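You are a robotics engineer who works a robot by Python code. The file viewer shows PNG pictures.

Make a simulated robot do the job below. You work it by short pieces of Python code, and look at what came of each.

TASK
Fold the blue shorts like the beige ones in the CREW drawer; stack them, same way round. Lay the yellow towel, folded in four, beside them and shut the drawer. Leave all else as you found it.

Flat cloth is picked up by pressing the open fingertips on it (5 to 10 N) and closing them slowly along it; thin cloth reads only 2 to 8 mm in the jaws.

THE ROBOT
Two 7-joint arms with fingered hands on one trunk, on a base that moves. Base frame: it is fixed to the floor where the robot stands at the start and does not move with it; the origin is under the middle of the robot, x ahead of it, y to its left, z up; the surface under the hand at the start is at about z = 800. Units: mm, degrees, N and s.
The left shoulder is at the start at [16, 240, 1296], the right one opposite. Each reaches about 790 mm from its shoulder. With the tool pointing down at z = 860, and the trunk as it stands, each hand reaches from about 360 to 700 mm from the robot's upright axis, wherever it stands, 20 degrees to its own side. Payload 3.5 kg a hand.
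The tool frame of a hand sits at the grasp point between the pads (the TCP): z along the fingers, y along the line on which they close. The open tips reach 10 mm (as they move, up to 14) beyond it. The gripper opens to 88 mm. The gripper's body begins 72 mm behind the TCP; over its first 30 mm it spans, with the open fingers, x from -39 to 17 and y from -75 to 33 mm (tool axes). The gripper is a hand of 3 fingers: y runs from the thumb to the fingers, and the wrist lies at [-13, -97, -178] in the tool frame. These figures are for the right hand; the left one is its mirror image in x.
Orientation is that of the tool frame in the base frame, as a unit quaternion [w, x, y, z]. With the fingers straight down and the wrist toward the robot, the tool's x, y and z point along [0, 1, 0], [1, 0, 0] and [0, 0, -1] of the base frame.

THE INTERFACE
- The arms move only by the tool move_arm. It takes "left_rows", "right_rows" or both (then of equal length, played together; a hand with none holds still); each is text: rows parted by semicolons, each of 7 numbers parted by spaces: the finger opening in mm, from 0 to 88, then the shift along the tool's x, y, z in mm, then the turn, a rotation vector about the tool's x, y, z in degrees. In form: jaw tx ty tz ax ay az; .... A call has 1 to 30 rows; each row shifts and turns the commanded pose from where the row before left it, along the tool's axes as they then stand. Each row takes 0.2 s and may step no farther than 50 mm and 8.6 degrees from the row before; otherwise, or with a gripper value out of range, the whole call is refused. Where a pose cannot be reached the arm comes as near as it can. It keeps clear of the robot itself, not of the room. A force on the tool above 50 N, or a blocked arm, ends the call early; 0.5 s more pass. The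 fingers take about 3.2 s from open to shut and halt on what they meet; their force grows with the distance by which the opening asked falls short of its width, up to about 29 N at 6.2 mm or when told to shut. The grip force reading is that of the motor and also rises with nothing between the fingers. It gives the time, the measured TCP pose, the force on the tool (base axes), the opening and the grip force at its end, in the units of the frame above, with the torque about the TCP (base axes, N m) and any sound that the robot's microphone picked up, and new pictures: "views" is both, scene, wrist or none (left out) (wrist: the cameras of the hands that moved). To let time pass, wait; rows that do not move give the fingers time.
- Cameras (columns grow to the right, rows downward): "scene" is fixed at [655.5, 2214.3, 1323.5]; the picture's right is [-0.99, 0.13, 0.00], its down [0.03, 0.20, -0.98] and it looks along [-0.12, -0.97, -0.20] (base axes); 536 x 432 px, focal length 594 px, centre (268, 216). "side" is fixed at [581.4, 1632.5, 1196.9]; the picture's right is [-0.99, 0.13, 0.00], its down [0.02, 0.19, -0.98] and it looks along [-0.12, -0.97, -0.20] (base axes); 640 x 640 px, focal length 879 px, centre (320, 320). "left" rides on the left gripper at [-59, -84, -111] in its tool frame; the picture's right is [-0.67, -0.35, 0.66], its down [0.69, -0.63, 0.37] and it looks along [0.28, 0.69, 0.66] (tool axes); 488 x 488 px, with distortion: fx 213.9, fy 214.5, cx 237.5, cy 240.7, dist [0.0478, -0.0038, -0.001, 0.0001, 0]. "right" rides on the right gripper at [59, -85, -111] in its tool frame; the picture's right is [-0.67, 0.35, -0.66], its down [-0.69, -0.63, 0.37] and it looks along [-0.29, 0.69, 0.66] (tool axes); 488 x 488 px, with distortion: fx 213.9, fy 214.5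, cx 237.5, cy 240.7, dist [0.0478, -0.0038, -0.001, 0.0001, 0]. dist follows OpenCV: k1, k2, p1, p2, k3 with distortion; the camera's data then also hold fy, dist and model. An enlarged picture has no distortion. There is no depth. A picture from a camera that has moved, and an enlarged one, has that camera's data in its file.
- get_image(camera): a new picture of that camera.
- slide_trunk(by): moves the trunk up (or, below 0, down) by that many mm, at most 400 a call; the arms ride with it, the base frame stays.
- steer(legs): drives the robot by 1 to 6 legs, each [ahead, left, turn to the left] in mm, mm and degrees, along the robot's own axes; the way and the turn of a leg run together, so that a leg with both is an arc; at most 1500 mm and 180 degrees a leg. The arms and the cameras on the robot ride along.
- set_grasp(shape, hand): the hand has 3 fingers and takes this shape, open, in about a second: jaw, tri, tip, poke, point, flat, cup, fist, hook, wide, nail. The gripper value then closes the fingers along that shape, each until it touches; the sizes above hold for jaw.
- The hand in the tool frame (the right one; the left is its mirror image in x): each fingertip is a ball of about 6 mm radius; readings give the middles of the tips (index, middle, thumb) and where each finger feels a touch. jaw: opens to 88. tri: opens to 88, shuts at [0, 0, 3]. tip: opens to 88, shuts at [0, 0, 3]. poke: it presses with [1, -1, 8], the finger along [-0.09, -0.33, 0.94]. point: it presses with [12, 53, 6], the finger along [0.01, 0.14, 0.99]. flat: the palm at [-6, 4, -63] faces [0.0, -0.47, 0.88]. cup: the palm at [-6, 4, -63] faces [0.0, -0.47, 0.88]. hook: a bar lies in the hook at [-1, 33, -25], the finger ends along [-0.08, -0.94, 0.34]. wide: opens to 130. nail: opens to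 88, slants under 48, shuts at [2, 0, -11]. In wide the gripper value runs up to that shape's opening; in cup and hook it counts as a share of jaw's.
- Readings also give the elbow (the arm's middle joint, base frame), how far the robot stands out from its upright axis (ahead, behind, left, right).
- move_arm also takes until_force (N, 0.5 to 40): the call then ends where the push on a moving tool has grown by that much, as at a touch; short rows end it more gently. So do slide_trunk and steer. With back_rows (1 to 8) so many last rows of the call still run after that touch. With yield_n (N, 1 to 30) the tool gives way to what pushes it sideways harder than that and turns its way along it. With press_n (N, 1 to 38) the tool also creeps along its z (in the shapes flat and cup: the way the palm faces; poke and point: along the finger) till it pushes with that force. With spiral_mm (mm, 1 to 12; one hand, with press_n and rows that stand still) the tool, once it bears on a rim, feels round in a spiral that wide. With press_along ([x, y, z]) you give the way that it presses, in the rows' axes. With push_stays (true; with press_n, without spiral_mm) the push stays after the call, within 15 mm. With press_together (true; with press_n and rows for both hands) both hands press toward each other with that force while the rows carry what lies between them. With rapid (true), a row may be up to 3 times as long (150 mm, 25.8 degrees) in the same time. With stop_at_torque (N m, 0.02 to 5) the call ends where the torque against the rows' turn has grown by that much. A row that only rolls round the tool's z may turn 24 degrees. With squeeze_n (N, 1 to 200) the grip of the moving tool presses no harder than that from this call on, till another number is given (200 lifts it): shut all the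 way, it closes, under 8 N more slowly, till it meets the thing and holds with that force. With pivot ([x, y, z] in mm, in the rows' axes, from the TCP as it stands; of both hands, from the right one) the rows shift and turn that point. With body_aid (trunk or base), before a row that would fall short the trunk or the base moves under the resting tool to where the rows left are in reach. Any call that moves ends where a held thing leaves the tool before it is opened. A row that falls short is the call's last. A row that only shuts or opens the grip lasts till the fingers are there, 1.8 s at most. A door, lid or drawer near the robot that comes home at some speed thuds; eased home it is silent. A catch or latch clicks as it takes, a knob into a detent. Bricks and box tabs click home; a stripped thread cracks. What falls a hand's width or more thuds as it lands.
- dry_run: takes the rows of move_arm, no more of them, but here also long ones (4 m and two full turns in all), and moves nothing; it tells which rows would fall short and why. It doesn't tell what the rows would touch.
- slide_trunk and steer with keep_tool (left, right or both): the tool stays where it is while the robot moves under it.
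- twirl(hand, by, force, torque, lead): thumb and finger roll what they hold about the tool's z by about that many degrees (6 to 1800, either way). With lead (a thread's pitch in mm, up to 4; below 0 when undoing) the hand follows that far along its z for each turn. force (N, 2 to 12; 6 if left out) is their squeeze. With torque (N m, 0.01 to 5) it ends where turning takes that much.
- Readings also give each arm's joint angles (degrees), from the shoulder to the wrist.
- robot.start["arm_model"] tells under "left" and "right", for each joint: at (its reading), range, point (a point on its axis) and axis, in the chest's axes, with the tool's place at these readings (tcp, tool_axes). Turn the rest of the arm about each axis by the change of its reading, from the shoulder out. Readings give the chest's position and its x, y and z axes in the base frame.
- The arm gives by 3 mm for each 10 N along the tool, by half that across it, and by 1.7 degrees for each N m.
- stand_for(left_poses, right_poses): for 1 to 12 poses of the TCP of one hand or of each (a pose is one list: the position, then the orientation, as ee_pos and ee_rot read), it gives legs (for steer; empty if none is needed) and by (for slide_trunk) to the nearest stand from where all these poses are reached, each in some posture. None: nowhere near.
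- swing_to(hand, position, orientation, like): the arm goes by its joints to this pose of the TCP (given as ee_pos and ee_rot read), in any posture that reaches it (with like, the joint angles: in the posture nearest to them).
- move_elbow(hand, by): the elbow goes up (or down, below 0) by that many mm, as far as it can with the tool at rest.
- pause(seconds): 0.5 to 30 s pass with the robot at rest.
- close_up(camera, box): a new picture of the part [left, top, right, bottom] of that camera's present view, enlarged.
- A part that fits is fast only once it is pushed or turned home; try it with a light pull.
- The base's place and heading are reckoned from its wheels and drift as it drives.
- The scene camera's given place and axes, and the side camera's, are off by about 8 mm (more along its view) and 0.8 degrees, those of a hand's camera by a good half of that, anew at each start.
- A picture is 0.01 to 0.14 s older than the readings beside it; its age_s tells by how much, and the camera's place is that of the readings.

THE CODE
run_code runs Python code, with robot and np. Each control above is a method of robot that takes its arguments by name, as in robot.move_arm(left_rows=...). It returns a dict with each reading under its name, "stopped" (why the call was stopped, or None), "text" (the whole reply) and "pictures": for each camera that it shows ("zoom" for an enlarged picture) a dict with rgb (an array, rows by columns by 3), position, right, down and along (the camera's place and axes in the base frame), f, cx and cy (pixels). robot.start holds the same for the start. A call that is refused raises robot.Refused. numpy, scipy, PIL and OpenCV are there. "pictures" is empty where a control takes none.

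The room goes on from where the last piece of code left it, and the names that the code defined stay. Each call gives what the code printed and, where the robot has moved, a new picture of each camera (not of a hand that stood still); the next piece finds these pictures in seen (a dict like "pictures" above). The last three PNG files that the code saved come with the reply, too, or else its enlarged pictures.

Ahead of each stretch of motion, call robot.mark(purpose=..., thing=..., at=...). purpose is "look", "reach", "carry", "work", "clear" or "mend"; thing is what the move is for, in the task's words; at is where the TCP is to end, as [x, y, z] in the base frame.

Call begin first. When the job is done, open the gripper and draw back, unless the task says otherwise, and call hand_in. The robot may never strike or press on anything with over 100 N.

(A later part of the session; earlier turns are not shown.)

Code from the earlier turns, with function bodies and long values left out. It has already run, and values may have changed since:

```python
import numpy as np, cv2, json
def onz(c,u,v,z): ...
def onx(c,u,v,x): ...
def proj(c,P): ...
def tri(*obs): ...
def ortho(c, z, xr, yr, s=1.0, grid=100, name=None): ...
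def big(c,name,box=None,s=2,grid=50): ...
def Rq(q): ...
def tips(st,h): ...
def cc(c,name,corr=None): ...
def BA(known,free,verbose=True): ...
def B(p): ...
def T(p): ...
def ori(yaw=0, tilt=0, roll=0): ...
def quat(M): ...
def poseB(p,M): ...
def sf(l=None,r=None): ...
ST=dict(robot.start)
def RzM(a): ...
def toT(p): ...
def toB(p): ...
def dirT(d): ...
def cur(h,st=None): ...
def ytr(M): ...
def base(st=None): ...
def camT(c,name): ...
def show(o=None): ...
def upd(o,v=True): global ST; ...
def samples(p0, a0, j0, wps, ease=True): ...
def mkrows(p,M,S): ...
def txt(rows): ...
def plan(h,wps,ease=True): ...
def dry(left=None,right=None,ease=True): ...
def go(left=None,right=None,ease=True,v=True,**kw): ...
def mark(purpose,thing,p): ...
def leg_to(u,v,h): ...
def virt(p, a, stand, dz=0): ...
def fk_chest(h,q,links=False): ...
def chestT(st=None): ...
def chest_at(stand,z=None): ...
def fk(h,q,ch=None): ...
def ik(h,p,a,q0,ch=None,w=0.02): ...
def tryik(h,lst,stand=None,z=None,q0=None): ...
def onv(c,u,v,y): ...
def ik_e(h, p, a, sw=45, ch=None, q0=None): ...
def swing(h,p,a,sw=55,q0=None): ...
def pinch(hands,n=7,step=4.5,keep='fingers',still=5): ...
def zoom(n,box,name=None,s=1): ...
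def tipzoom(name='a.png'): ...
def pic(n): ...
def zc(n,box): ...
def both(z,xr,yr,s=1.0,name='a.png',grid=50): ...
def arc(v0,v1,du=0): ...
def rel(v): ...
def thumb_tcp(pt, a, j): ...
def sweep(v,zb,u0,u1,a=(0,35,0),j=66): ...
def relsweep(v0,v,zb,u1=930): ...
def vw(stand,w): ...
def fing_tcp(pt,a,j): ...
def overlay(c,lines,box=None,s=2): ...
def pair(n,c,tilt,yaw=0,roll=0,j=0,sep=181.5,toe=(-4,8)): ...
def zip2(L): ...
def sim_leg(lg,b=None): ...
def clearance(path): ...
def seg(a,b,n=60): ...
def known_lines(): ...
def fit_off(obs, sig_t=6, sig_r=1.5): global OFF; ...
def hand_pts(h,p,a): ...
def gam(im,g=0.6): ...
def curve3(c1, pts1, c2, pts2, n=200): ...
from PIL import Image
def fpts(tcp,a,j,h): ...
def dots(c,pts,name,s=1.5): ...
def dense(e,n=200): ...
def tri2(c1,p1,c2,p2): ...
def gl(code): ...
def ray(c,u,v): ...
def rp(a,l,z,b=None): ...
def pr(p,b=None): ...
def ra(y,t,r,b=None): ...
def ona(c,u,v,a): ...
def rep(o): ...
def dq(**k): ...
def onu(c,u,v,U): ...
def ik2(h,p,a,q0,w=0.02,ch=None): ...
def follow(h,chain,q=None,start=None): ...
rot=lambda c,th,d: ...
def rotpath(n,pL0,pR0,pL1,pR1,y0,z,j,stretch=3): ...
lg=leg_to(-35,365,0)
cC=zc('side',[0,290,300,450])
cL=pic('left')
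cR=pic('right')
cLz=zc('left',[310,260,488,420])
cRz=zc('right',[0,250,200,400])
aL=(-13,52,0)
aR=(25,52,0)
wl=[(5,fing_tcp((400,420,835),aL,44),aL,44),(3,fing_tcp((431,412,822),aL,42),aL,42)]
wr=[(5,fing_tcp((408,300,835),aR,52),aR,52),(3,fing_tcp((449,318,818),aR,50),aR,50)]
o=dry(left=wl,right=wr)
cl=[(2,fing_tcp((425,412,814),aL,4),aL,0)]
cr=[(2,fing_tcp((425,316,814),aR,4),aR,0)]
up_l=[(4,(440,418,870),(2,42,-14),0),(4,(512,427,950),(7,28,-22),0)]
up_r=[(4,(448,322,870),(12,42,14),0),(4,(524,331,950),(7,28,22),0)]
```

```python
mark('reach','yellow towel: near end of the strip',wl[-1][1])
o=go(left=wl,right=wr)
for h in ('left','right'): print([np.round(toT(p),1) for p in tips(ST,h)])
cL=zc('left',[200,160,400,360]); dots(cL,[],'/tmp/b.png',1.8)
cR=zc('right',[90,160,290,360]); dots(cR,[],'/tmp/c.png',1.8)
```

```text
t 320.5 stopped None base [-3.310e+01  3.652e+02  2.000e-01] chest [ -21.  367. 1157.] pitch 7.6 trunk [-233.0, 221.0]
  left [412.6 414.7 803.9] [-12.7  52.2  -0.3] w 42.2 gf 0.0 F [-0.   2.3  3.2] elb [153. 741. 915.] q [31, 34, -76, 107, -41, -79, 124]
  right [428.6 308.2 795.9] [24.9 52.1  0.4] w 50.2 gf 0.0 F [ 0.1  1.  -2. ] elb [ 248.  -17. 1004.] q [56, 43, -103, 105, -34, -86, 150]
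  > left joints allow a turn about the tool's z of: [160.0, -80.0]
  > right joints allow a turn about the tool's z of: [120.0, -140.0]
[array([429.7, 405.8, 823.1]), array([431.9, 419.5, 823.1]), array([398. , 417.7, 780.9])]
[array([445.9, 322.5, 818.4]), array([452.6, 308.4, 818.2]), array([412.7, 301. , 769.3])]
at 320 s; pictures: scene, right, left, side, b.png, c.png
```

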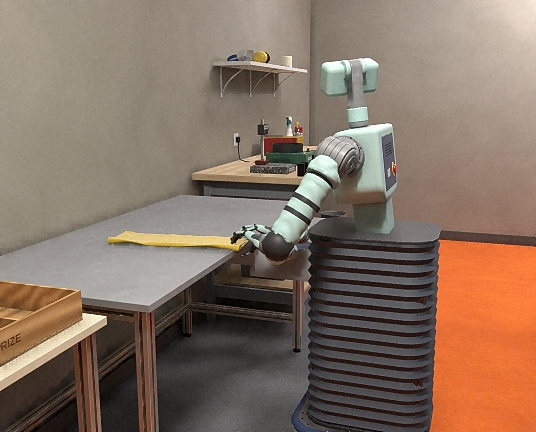

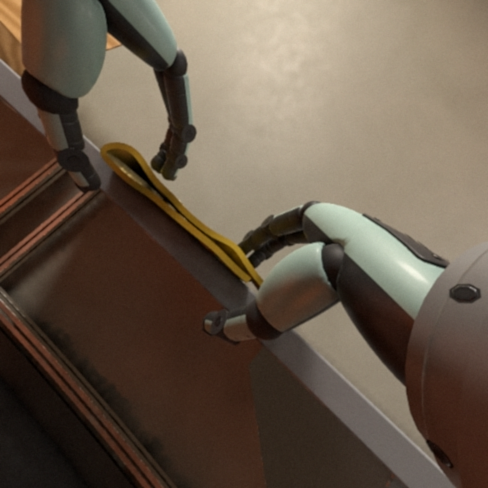

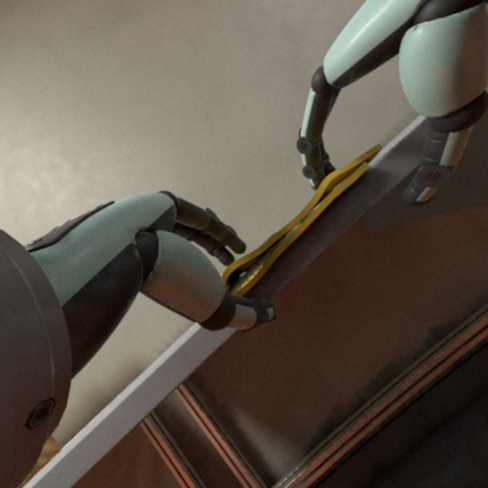

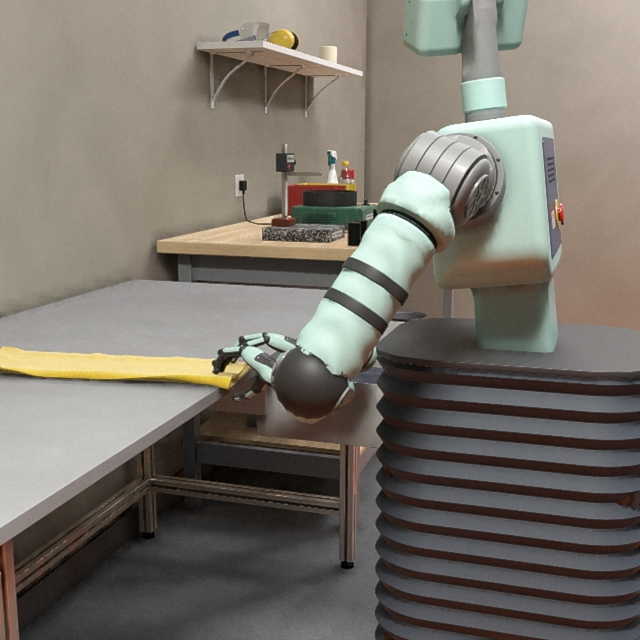

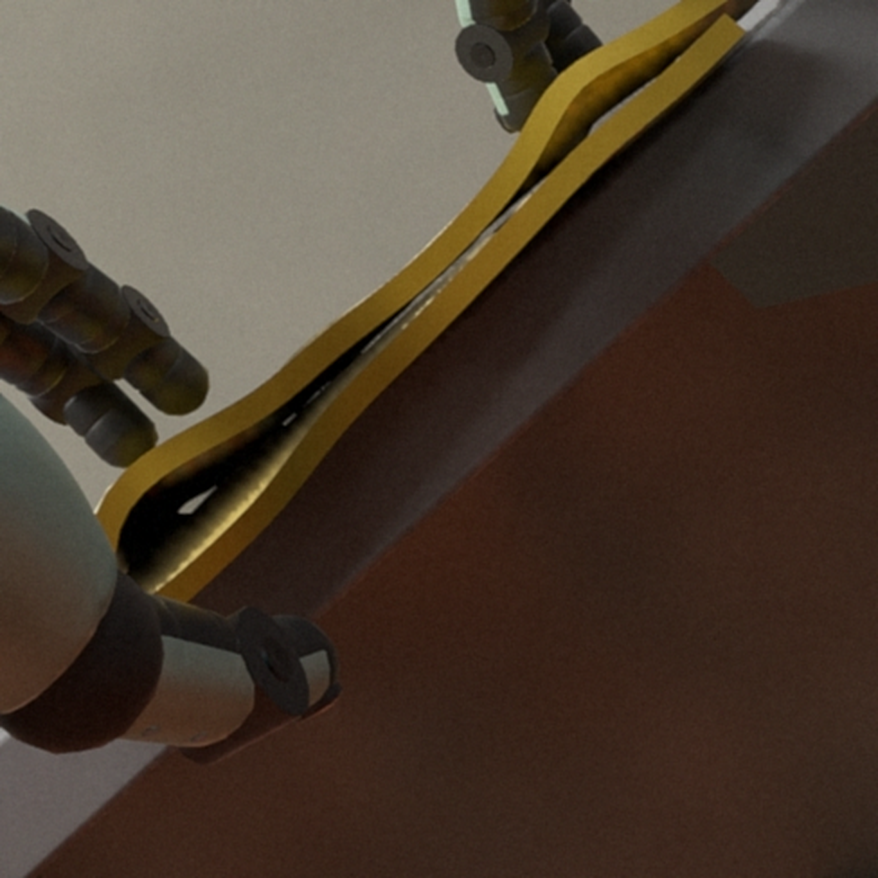

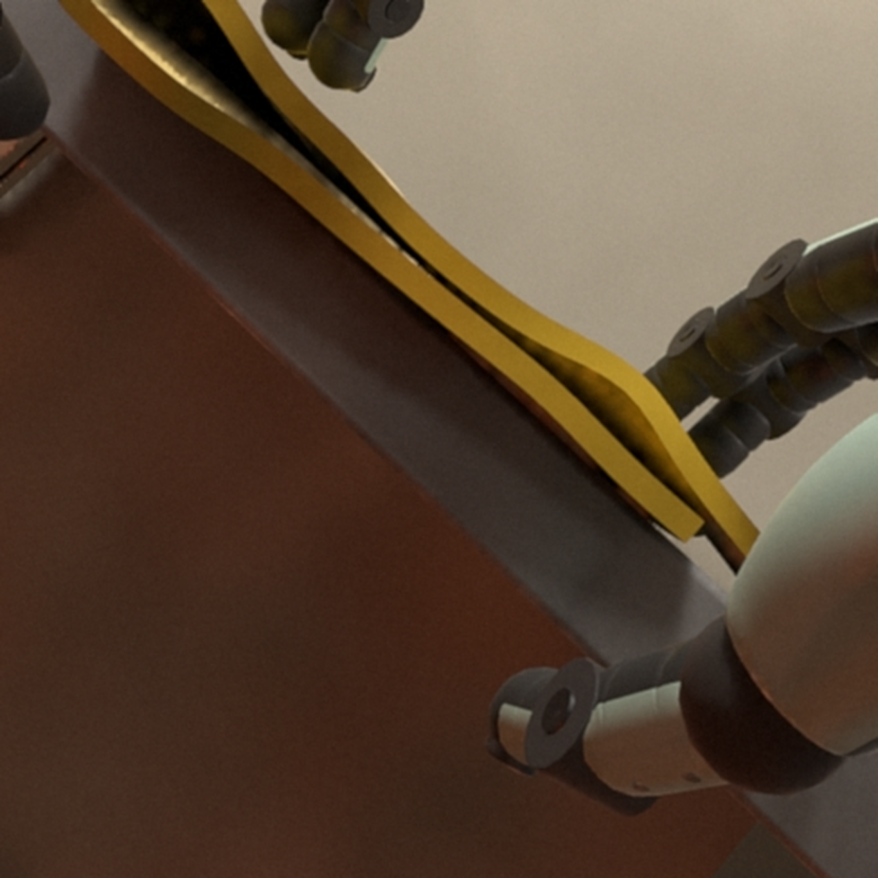

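```python
dn=(ori(*aR).T@np.array([0,0,-1.])).tolist()
pl=cur('left')[0]; pq=cur('right')[0]
wl=[(2,pl+np.array([1,0,-10]),None,42),(2,None,None,42),(4,pl+np.array([0,0,-10]),None,42)]
wr=[(2,pq+np.array([0,0,-6]),None,50),(2,None,None,50),(4,pq+np.array([-19,0,-6]),None,50)]
o=go(left=wl,right=wr,ease=None,press_n=5,press_along=dn)
for h in ('left','right'): print([np.round(toT(p),1) for p in tips(ST,h)])
cL=zc('left',[200,140,420,360]); dots(cL,[],'/tmp/b.png',1.8)
cR=zc('right',[70,140,290,360]); dots(cR,[],'/tmp/c.png',1.8)
```

```text
t 322.6 stopped None base [-3.300e+01  3.651e+02  2.000e-01] chest [ -22.  368. 1157.] pitch 7.5 trunk [-233.0, 221.0]
  left [412.1 414.7 795.8] [-12.7  52.2  -0.3] w 42.2 gf 0.1 F [1.1 2.5 2.3] elb [152. 739. 913.] q [31, 34, -76, 105, -42, -78, 125]
  right [410.4 308.  786.4] [24.9 52.6  0.4] w 51.5 gf 0.1 F [3.9 0.6 5.7] elb [237. -19. 991.] q [53, 42, -103, 105, -36, -87, 150]
  > left joints allow a turn about the tool's z of: [160.0, -80.0]
  > right joints allow a turn about the tool's z of: [120.0, -150.0]
[array([429.2, 405.8, 815. ]), array([431.4, 419.5, 815. ]), array([397.6, 417.7, 772.8])]
[array([428.8, 321.2, 809.7]), array([433.9, 309.3, 809.6]), array([394.7, 301. , 759.7])]
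at 323 s; pictures: scene, right, left, side, b.png, c.png
```

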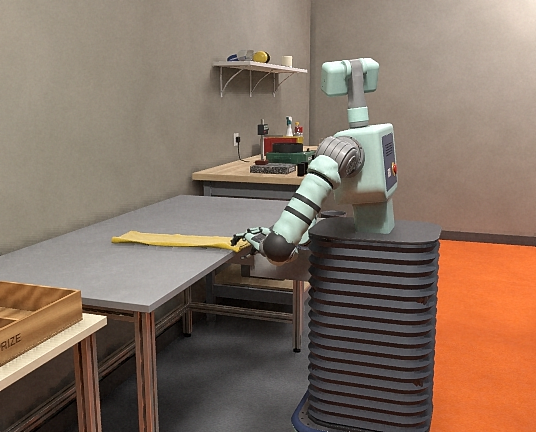

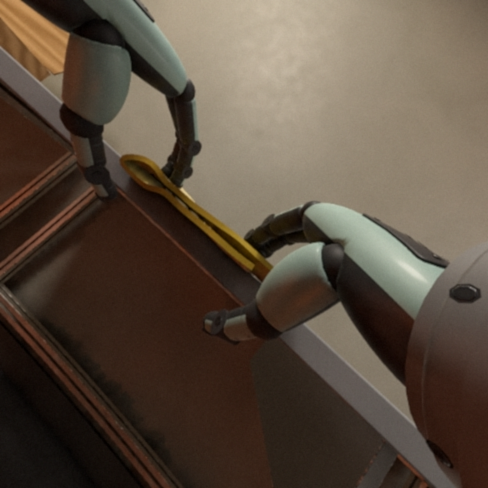

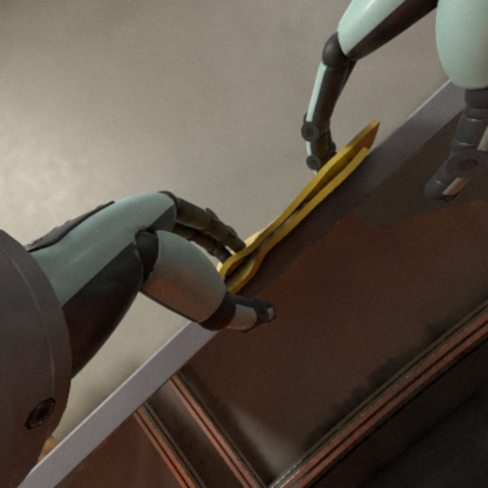

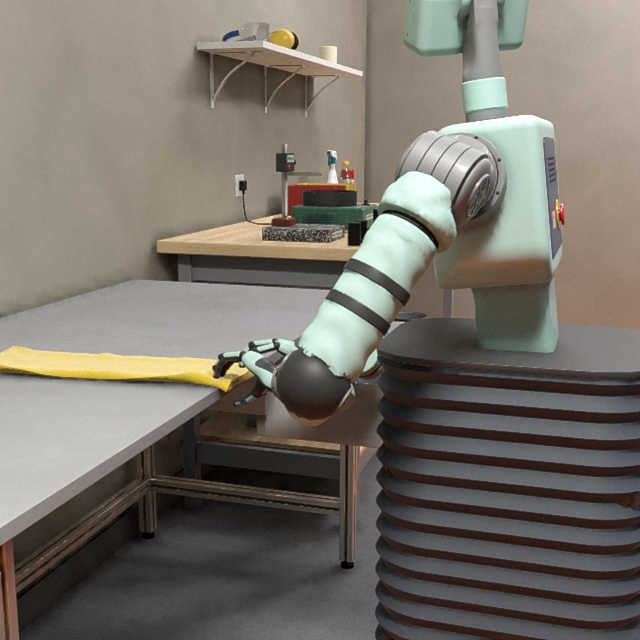

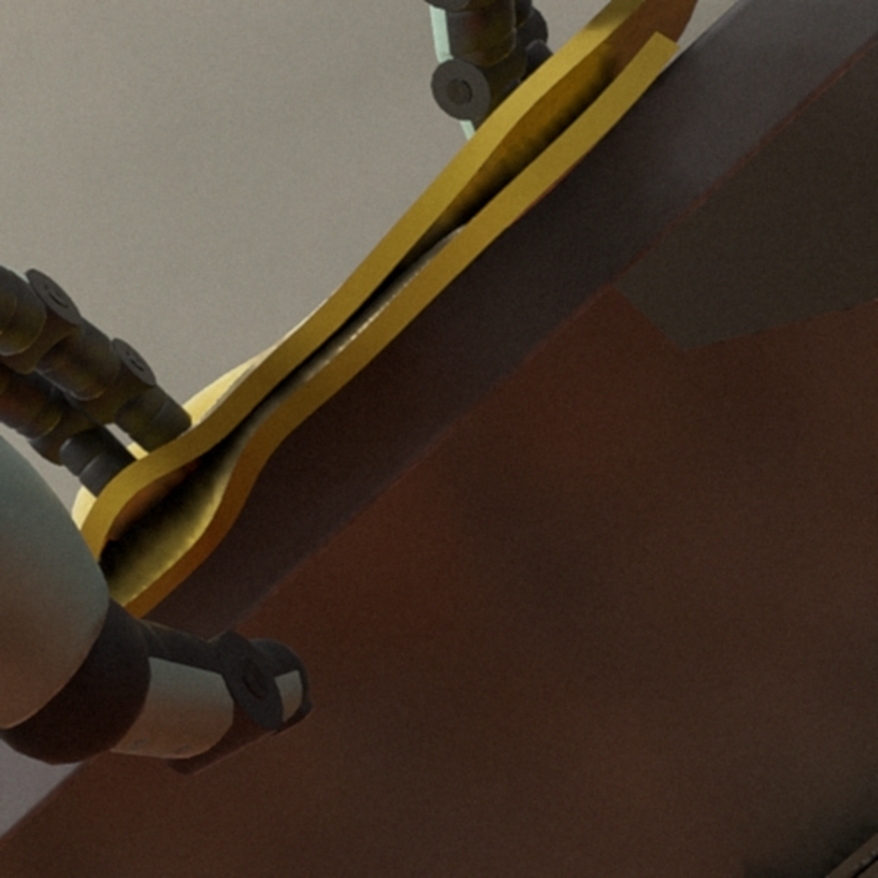

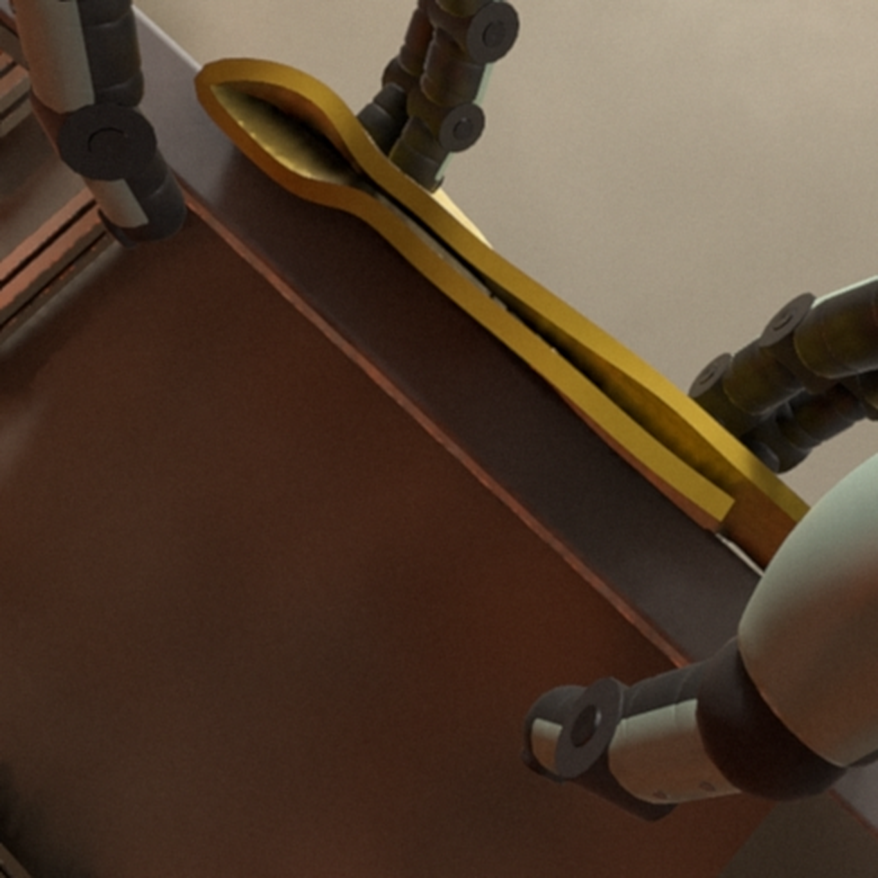

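```python
print('low corner',tri2(cL,(668/1.8,40/1.8),cR,(727/1.8,510/1.8)))
fL0=np.array((430,412.6,814)); fL1=np.array((424,411,814.5)); fR0=np.array((431,315.5,809.5)); fR1=np.array((424,317,814.5))
wl=[];wr=[]
for i in range(1,11):
    f_=i/10; jl=max(42*(1-f_*1.12),0); jr=50*(1-f_)
    wl.append((1,fing_tcp(fL0+(fL1-fL0)*f_**2,aL,max(jl,5)),aL,jl)); wr.append((1,fing_tcp(fR0+(fR1-fR0)*f_**2.5,aR,max(jr,5)),aR,jr))
print(thumb_tcp((0,0,0),aR,5)*-1+wr[-1][1], thumb_tcp((0,0,0),aL,5)*-1+wl[-1][1])
```

```text
low corner (array([404.69989681, 304.79538399, 803.02031104]), np.float64(0.7788550118534535))
[413.90283863 312.29161633 801.37717807] [413.14455782 413.5061763  801.37717807]
at 323 s; pictures: none, as the robot has not moved
```

```python
fL1=np.array((425.5,411,815)); fR0=np.array((431,315.5,813)); fR1=np.array((426,321.5,815))
wl=[];wr=[]
for i in range(1,11):
    f_=i/10; jl=max(42*(1-f_*1.12),0); jr=50*(1-f_)
    wl.append((1,fing_tcp(fL0+(fL1-fL0)*f_**2,aL,max(jl,5)),aL,jl)); wr.append((1,fing_tcp(fR0+(fR1-fR0)*f_,aR,max(jr,5)),aR,jr))
wl.append((3,None,None,0)); wr.append((3,None,None,0))
o=go(left=wl,right=wr,ease=None)
for h in ('left','right'): print([np.round(toT(p),1) for p in tips(ST,h)])
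cL=zc('left',[200,140,420,360]); dots(cL,[],'/tmp/b.png',1.8)
cR=zc('right',[70,140,290,360]); dots(cR,[],'/tmp/c.png',1.8)
```

```text
t 325.6 stopped None base [-3.310e+01  3.652e+02  2.000e-01] chest [ -22.  367. 1157.] pitch 7.6 trunk [-233.0, 221.0]
  left [418.4 412.2 810. ] [-13.3  51.9   0.6] w 7.3 gf 28.4 F [1.5 1.5 2.7] elb [156. 739. 916.] q [32, 34, -74, 108, -40, -78, 122]
  right [418.5 318.  808. ] [24.9 51.6 -0.2] w 5.3 gf 29.5 F [-0.1  0.4 -0.2] elb [ 244.  -18. 1000.] q [55, 43, -101, 109, -32, -86, 145]
  > left_mean force: [1.94, 0.84, 2.53]
  > right_mean force: [0.16, 0.13, -0.3]
  > left joints allow a turn about the tool's z of: [150.0, -80.0]
  > right joints allow a turn about the tool's z of: [110.0, -150.0]
[array([426.9, 404. , 817.3]), array([429.1, 419.6, 815.3]), array([416.9, 410.9, 808.2])]
[array([422.4, 326.1, 812.4]), array([426.2, 314.9, 811.7]), array([416.2, 318.3, 803.9])]
at 326 s; pictures: scene, right, left, side, b.png, c.png
```

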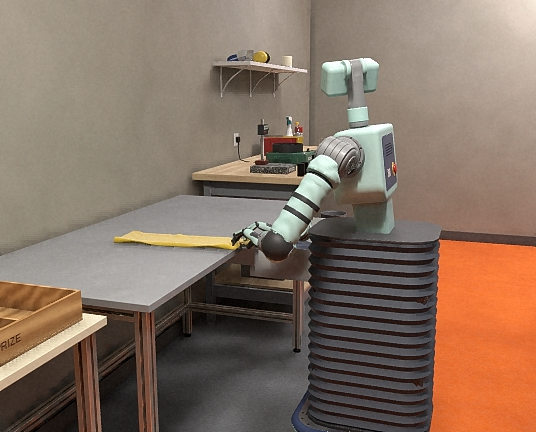

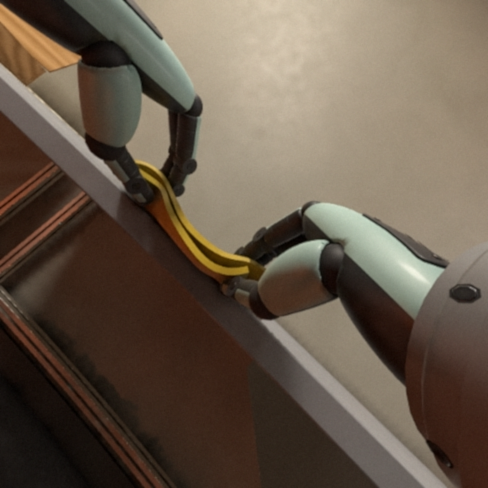

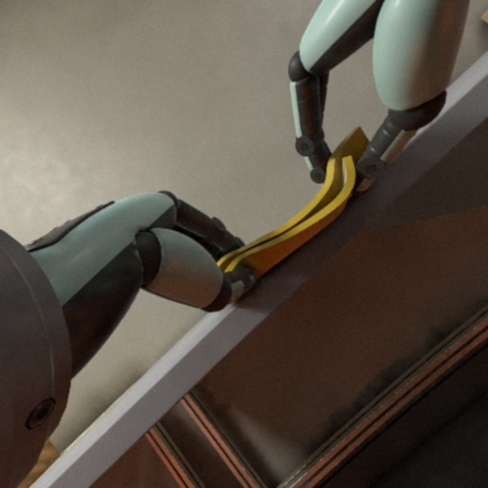

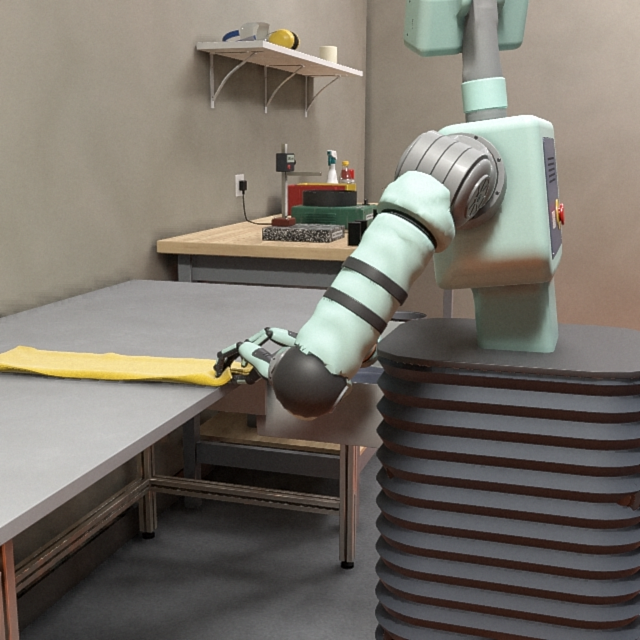

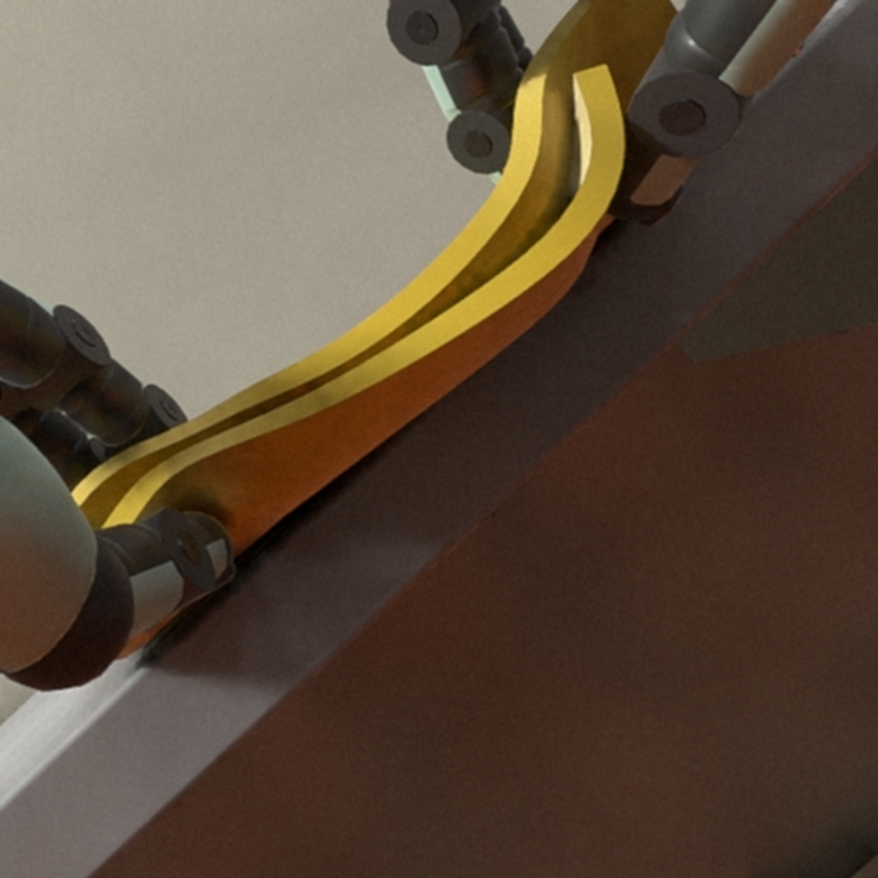

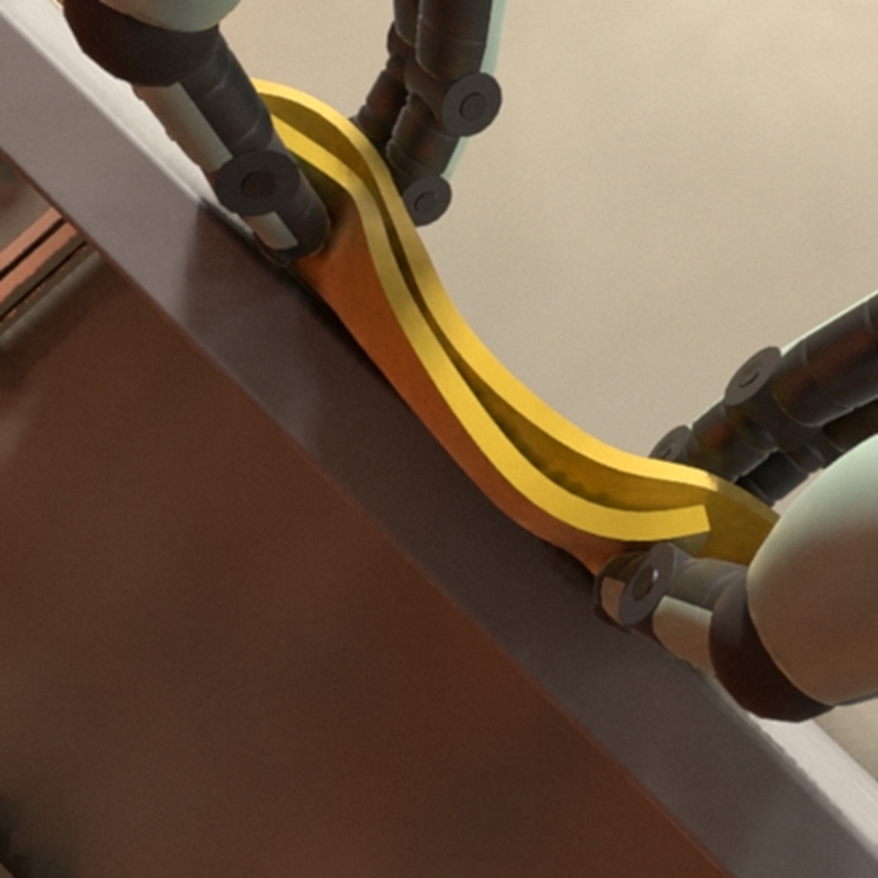

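```python
wl=[(4,(436,416,868),(0,42,-13),0),(5,(515,424,950),(5,22,-22),0)]
wr=[(4,(440,320,867),(11,42,13),0),(5,(523,328,950),(5,22,22),0)]
print(dq(left=wl,right=wr))
mark('work','yellow towel: second fold',(855,462,830))
o=go(left=wl,right=wr)
lg=leg_to(182,389,0); print(lg,clearance(sim_leg(lg)))
if o['stopped'] is None:
    o=robot.steer(legs=[lg]); upd(o)
for n in ('left','right'):
    c=pic(n); Image.fromarray(overlay(c,known_lines())).save(f'/tmp/{n}.png')
cC=zc('side',[0,250,260,420]); dots(cC,[],'/tmp/a.png',1.6)
```

```text
OK
t 327.9 stopped None base [-3.310e+01  3.652e+02  2.000e-01] chest [ -20.  367. 1157.] pitch 7.6 trunk [-233.0, 221.0]
  left [515.6 424.6 950.3] [  4.7  21.9 -22. ] w 6.6 gf 28.7 F [-0.4  0.4  0.1] elb [240. 742. 988.] q [49, 38, -45, 116, 33, -84, 103]
  right [524.  328.7 949.7] [ 5.2 22.  22. ] w 1.7 gf 28.9 F [ 0.4 -0.4 -3.3] elb [ 297.  -23. 1154.] q [84, 54, -87, 114, 29, -59, 129]
  > left joints allow a turn about the tool's z of: [330.0, -80.0]
  > right joints allow a turn about the tool's z of: [90.0, -330.0]
[215.11133265078067, 23.389229413562514, -0.22830817462738096] (68, 55)
t 330.3 stopped None base [178.3 390.2   0. ] chest [ 192.  391. 1157.] pitch 7.6 trunk [-234.0, 221.0]
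  left [728.2 445.8 950.4] [  4.5  22.1 -22.1] w 6.6 gf 28.6 F [1.2 0.3 0. ] elb [454. 765. 988.] q [49, 38, -45, 116, 33, -84, 103]
  right [735.6 350.1 949.6] [ 4.9 22.  22. ] w 0.7 gf 29.0 F [-0.2 -0.1 -1.9] elb [ 5.080e+02 -1.000e+00  1.153e+03] q [84, 54, -87, 114, 29, -59, 129]
at 330 s; pictures: scene, right, left, side, left.png, right.png, a.png
```

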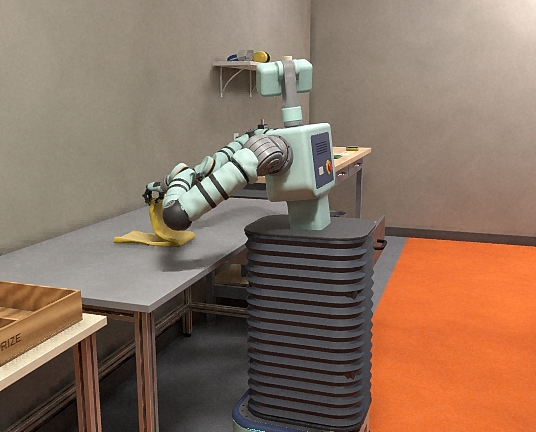

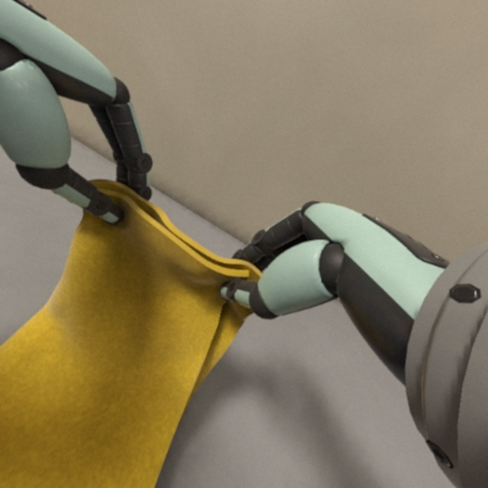

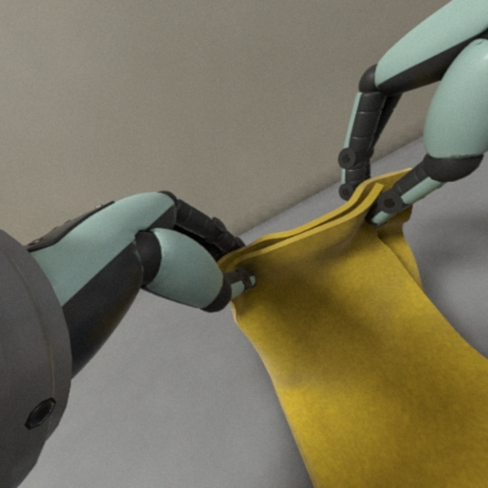

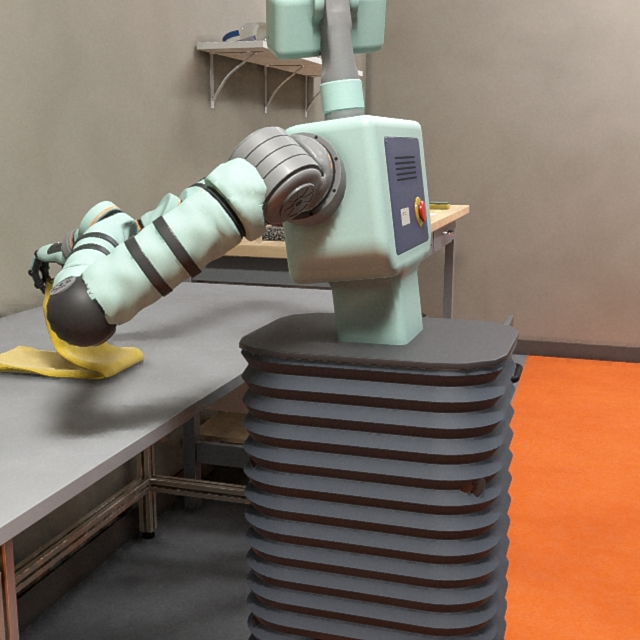

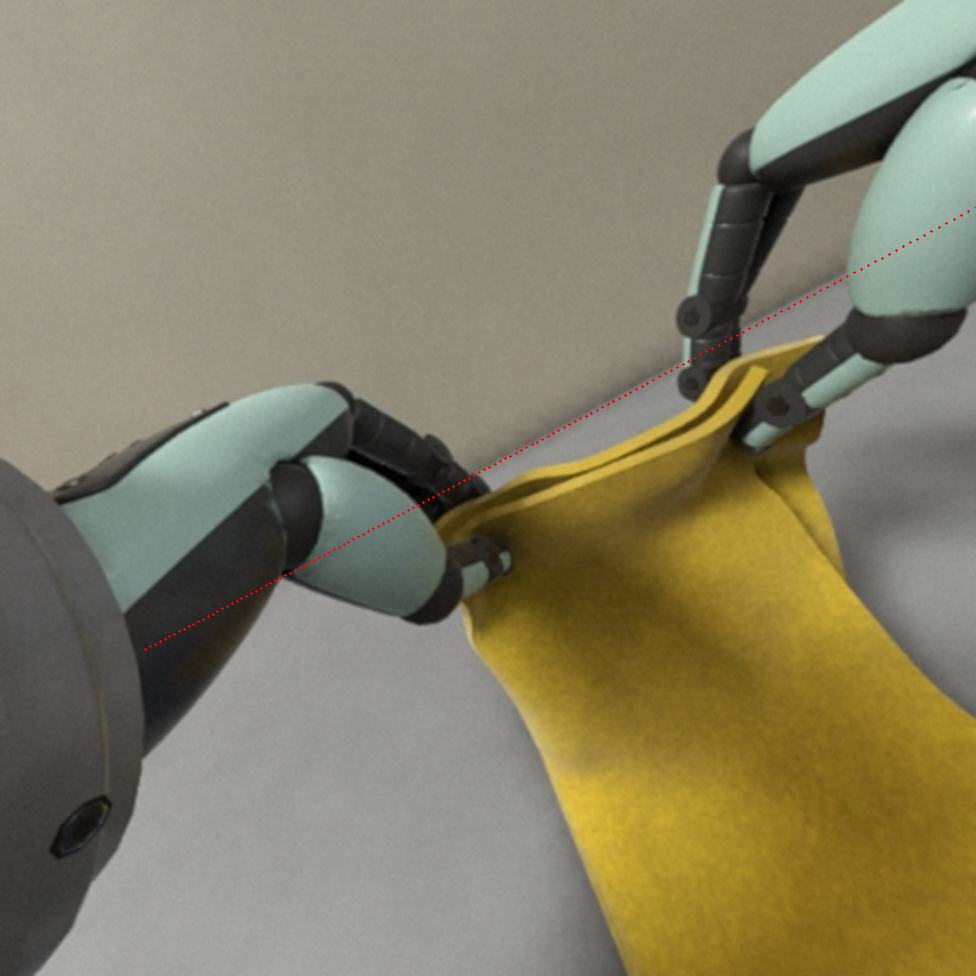

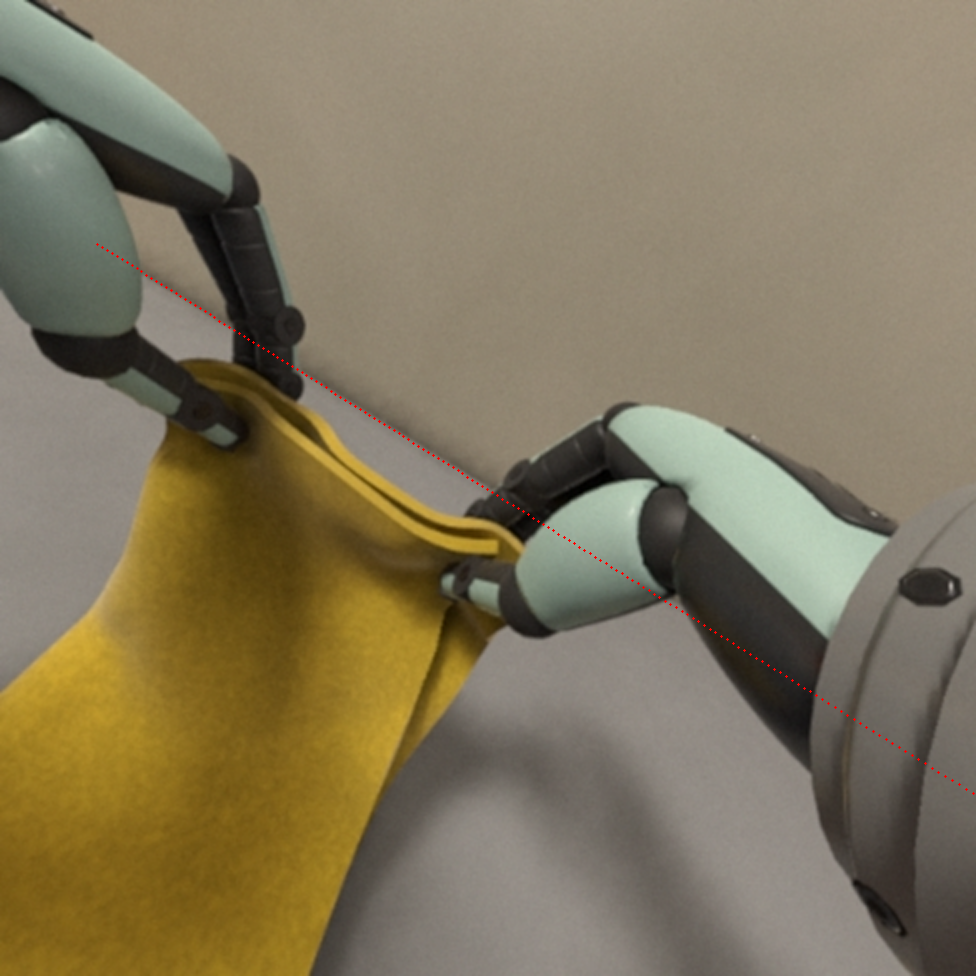

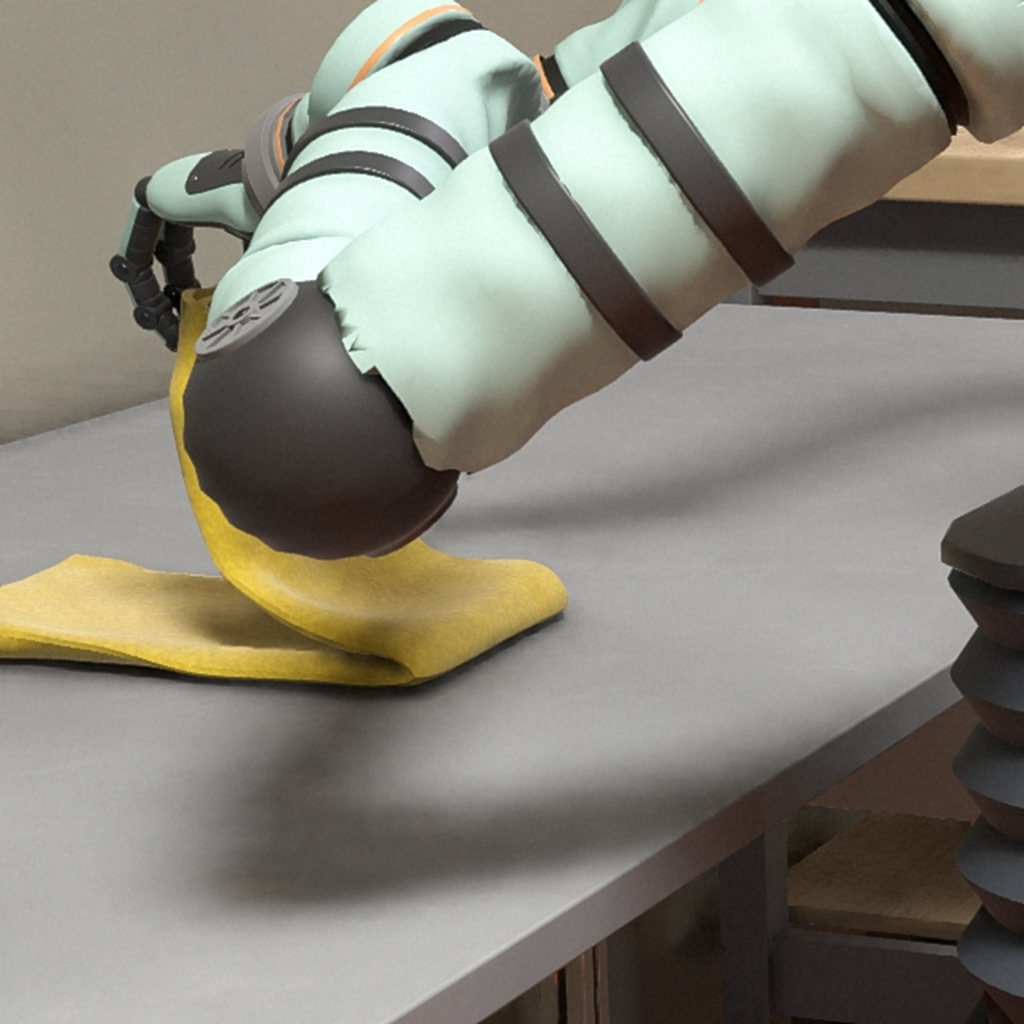

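```python
cS=cC
print('fold L',onz(cS,412/1.6,684/1.6,800),'fold R',onz(cS,563/1.6,608/1.6,803),'far R',[np.round(onz(cS,76/1.6,555/1.6,z)) for z in (809,815,820)], 'left edge',[np.round(onz(cS,u/1.6,v/1.6,801)) for u,v in ((0,660),(200,678))])
print('right edge', np.round(onz(cS,215/1.6,575/1.6,810)))
cC=zc('scene',[105,215,205,255]); dots(cC,[],'/tmp/a.png',2)
c2=zc('side',[0,325,70,395]); dots(c2,[],'/tmp/b.png',1.2)
```

```text
fold L [639.77724875 427.3849864  800.        ] fold R [637.70919159 294.09631773 803.        ] far R [array([909., 290., 809.]), array([893., 312., 815.]), array([879., 330., 820.])] left edge [array([835., 449., 801.]), array([732., 450., 801.])]
right edge [816. 310. 810.]
at 330 s; pictures: a.png, b.png
```

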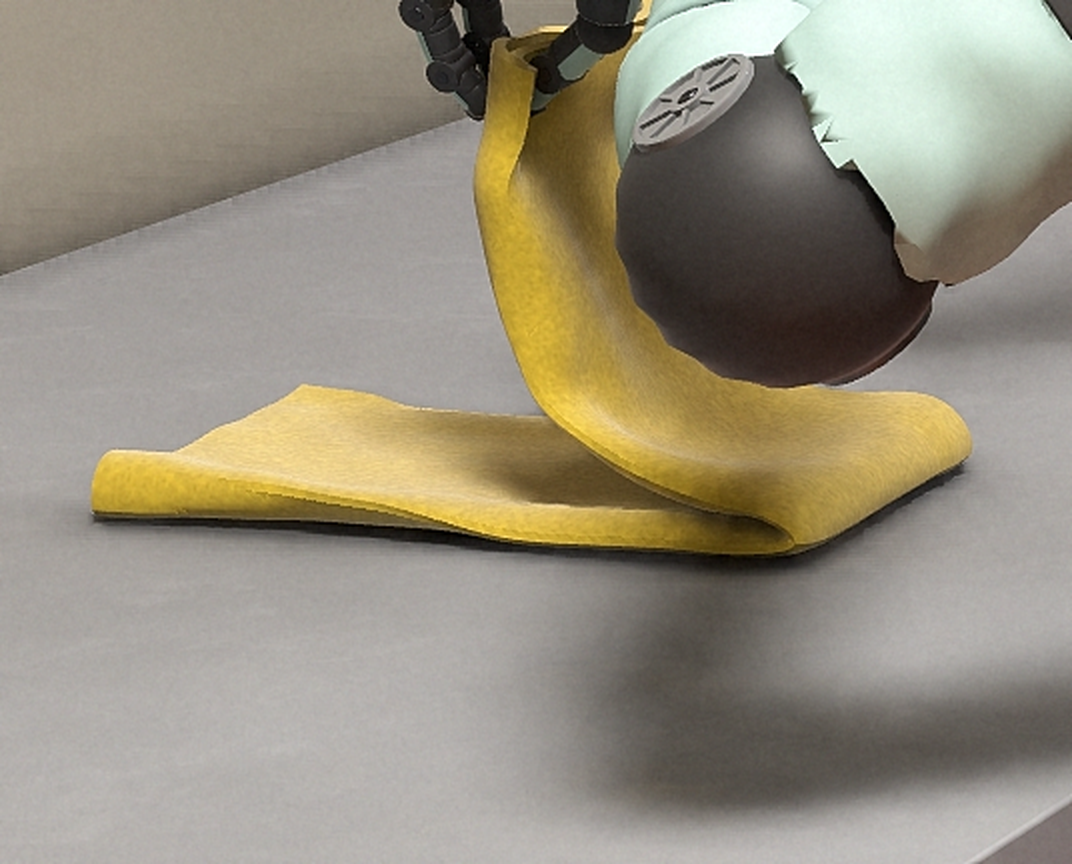

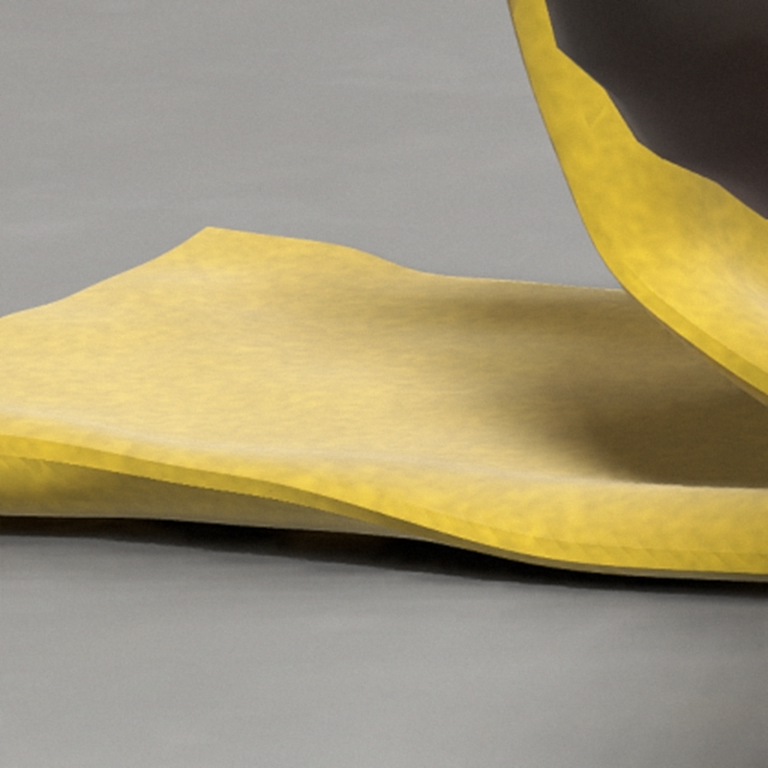

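```python
print('far L',onz(cC,93/2,517/2,800.5),'fold L',onz(cC,792/2,554/2,800.5),'fold R',onz(cC,965/2,460/2,803),'far R',[np.round(onz(cC,302/2,385/2,z)) for z in (809,815,820)])
print('left edge',[np.round(onz(cC,u/2,v/2,800.5)) for u,v in ((200,515),(520,545),(700,552))])
print('far R tri',tri2(cC,(302/2,385/2),c2,(207/1.2,227/1.2)))
P=[(toT(p),'red') for p in tips(ST,'left')]
dots(cC,P,'/tmp/a.png',2)
cS=zc('side',[20,235,90,305]); dots(cS,P,'/tmp/b.png',1.2)
```

```text
far L [881.92305648 466.26585145 800.5       ] fold L [633.31405804 436.23070169 800.5       ] fold R [632.12098111 304.97566534 803.        ] far R [array([902., 298., 809.]), array([887., 321., 815.]), array([876., 340., 820.])]
left edge [array([849., 452., 800.]), array([725., 454., 800.]), array([664., 444., 800.])]
far R tri (array([888.38521145, 319.4177478 , 815.9912648 ]), np.float64(2.779183317750855))
at 330 s; pictures: a.png, b.png
```

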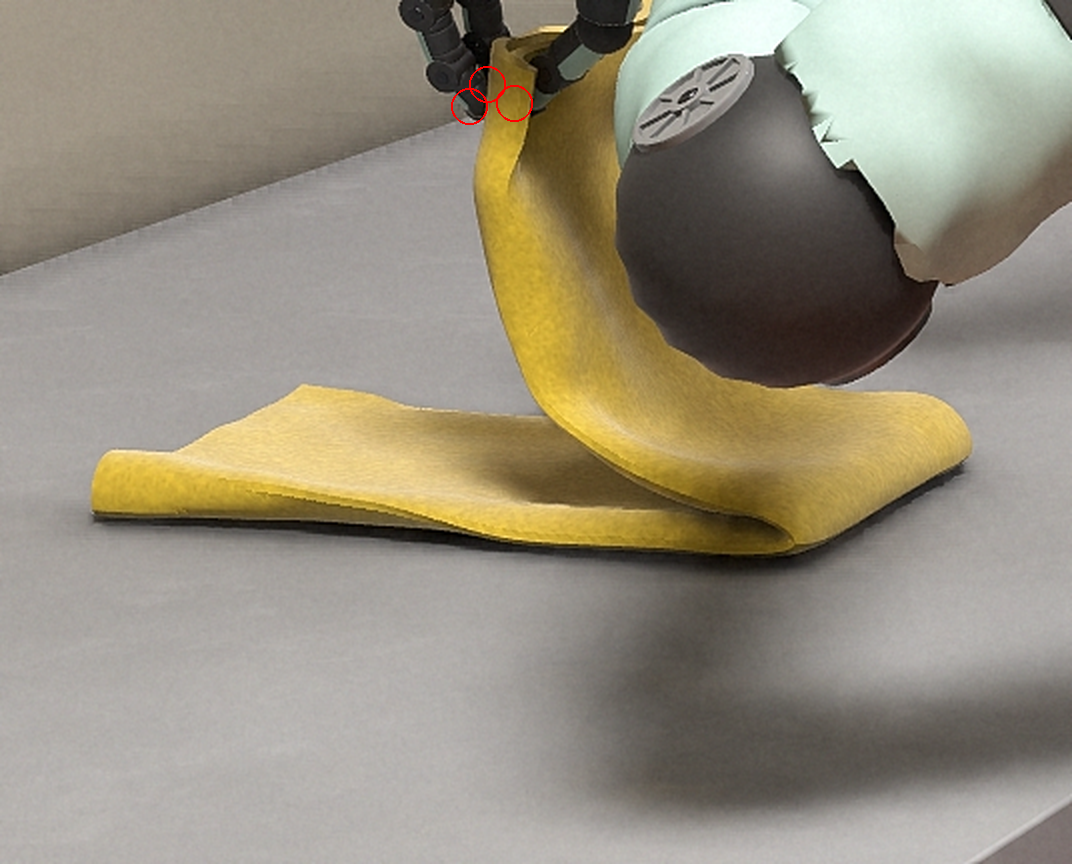

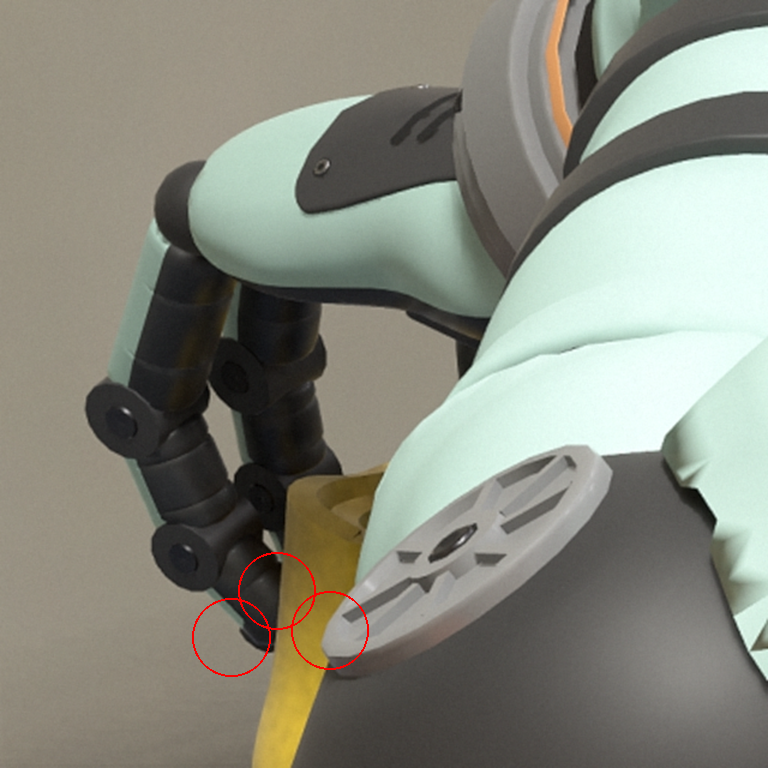

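```python
wl=[(4,(800,446,912),(4,6,-22),0),(4,(848,446,848),(4,-7,-22),0)]
wr=[(4,(807,350,911),(4,6,22),0),(4,(856,350,846),(4,-7,22),0)]
print(dq(left=wl+[(2,(862,446,828),(4,-9,-22),0),(2,(885,446,830),(4,-6,-22),34)],right=wr+[(2,(870,350,826),(4,-9,22),0),(2,(893,350,830),(4,-6,22),34)]))
o=go(left=wl,right=wr)
for n in ('left','right'):
    c=pic(n); Image.fromarray(c['rgb']).resize((976,976),Image.LANCZOS).save(f'/tmp/{n}.png')
cC=zc('scene',[100,205,200,255]); dots(cC,[(toT(p),'red') for p in tips(ST,'left')],'/tmp/a.png',2)
```

```text
right hand would fall short: row 11, 12 (row 11: the arm is stretched; short by 12.0 mm and 1.0 degrees; the last pose is in reach with the trunk moved by -100.0 mm; with body_aid the robot looks for a place from which the rows are in reach)
left fingertips at the last pose, as now bent (base frame): [[991.0, 8.0, 828.0], [994.0, 22.0, 824.0], [981.0, 19.0, 830.0]]
right fingertips at the last pose, as now bent (base
t 332.6 stopped None base [178.2 390.3   0. ] chest [ 193.  391. 1157.] pitch 7.7 trunk [-234.0, 221.0]
  left [848.  445.5 848.1] [  3.8  -7.  -22.2] w 4.0 gf 29.0 F [-0.4 -0.5  0.9] elb [ 517.  670. 1034.] q [67, 24, -46, 56, 66, -65, 69]
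  right [856.8 349.9 845.9] [ 4.  -7.1 22.1] w 0.0 gf 29.1 F [0.1 0.8 0.1] elb [ 548.  133. 1121.] q [88, 26, -96, 46, 110, -37, 51]
  > left joints allow a turn about the tool's z of: [50.0, -50.0]
  > right joints allow a turn about the tool's z of: [40.0, -30.0]
at 333 s; pictures: scene, right, left, side, left.png, right.png, a.png
```

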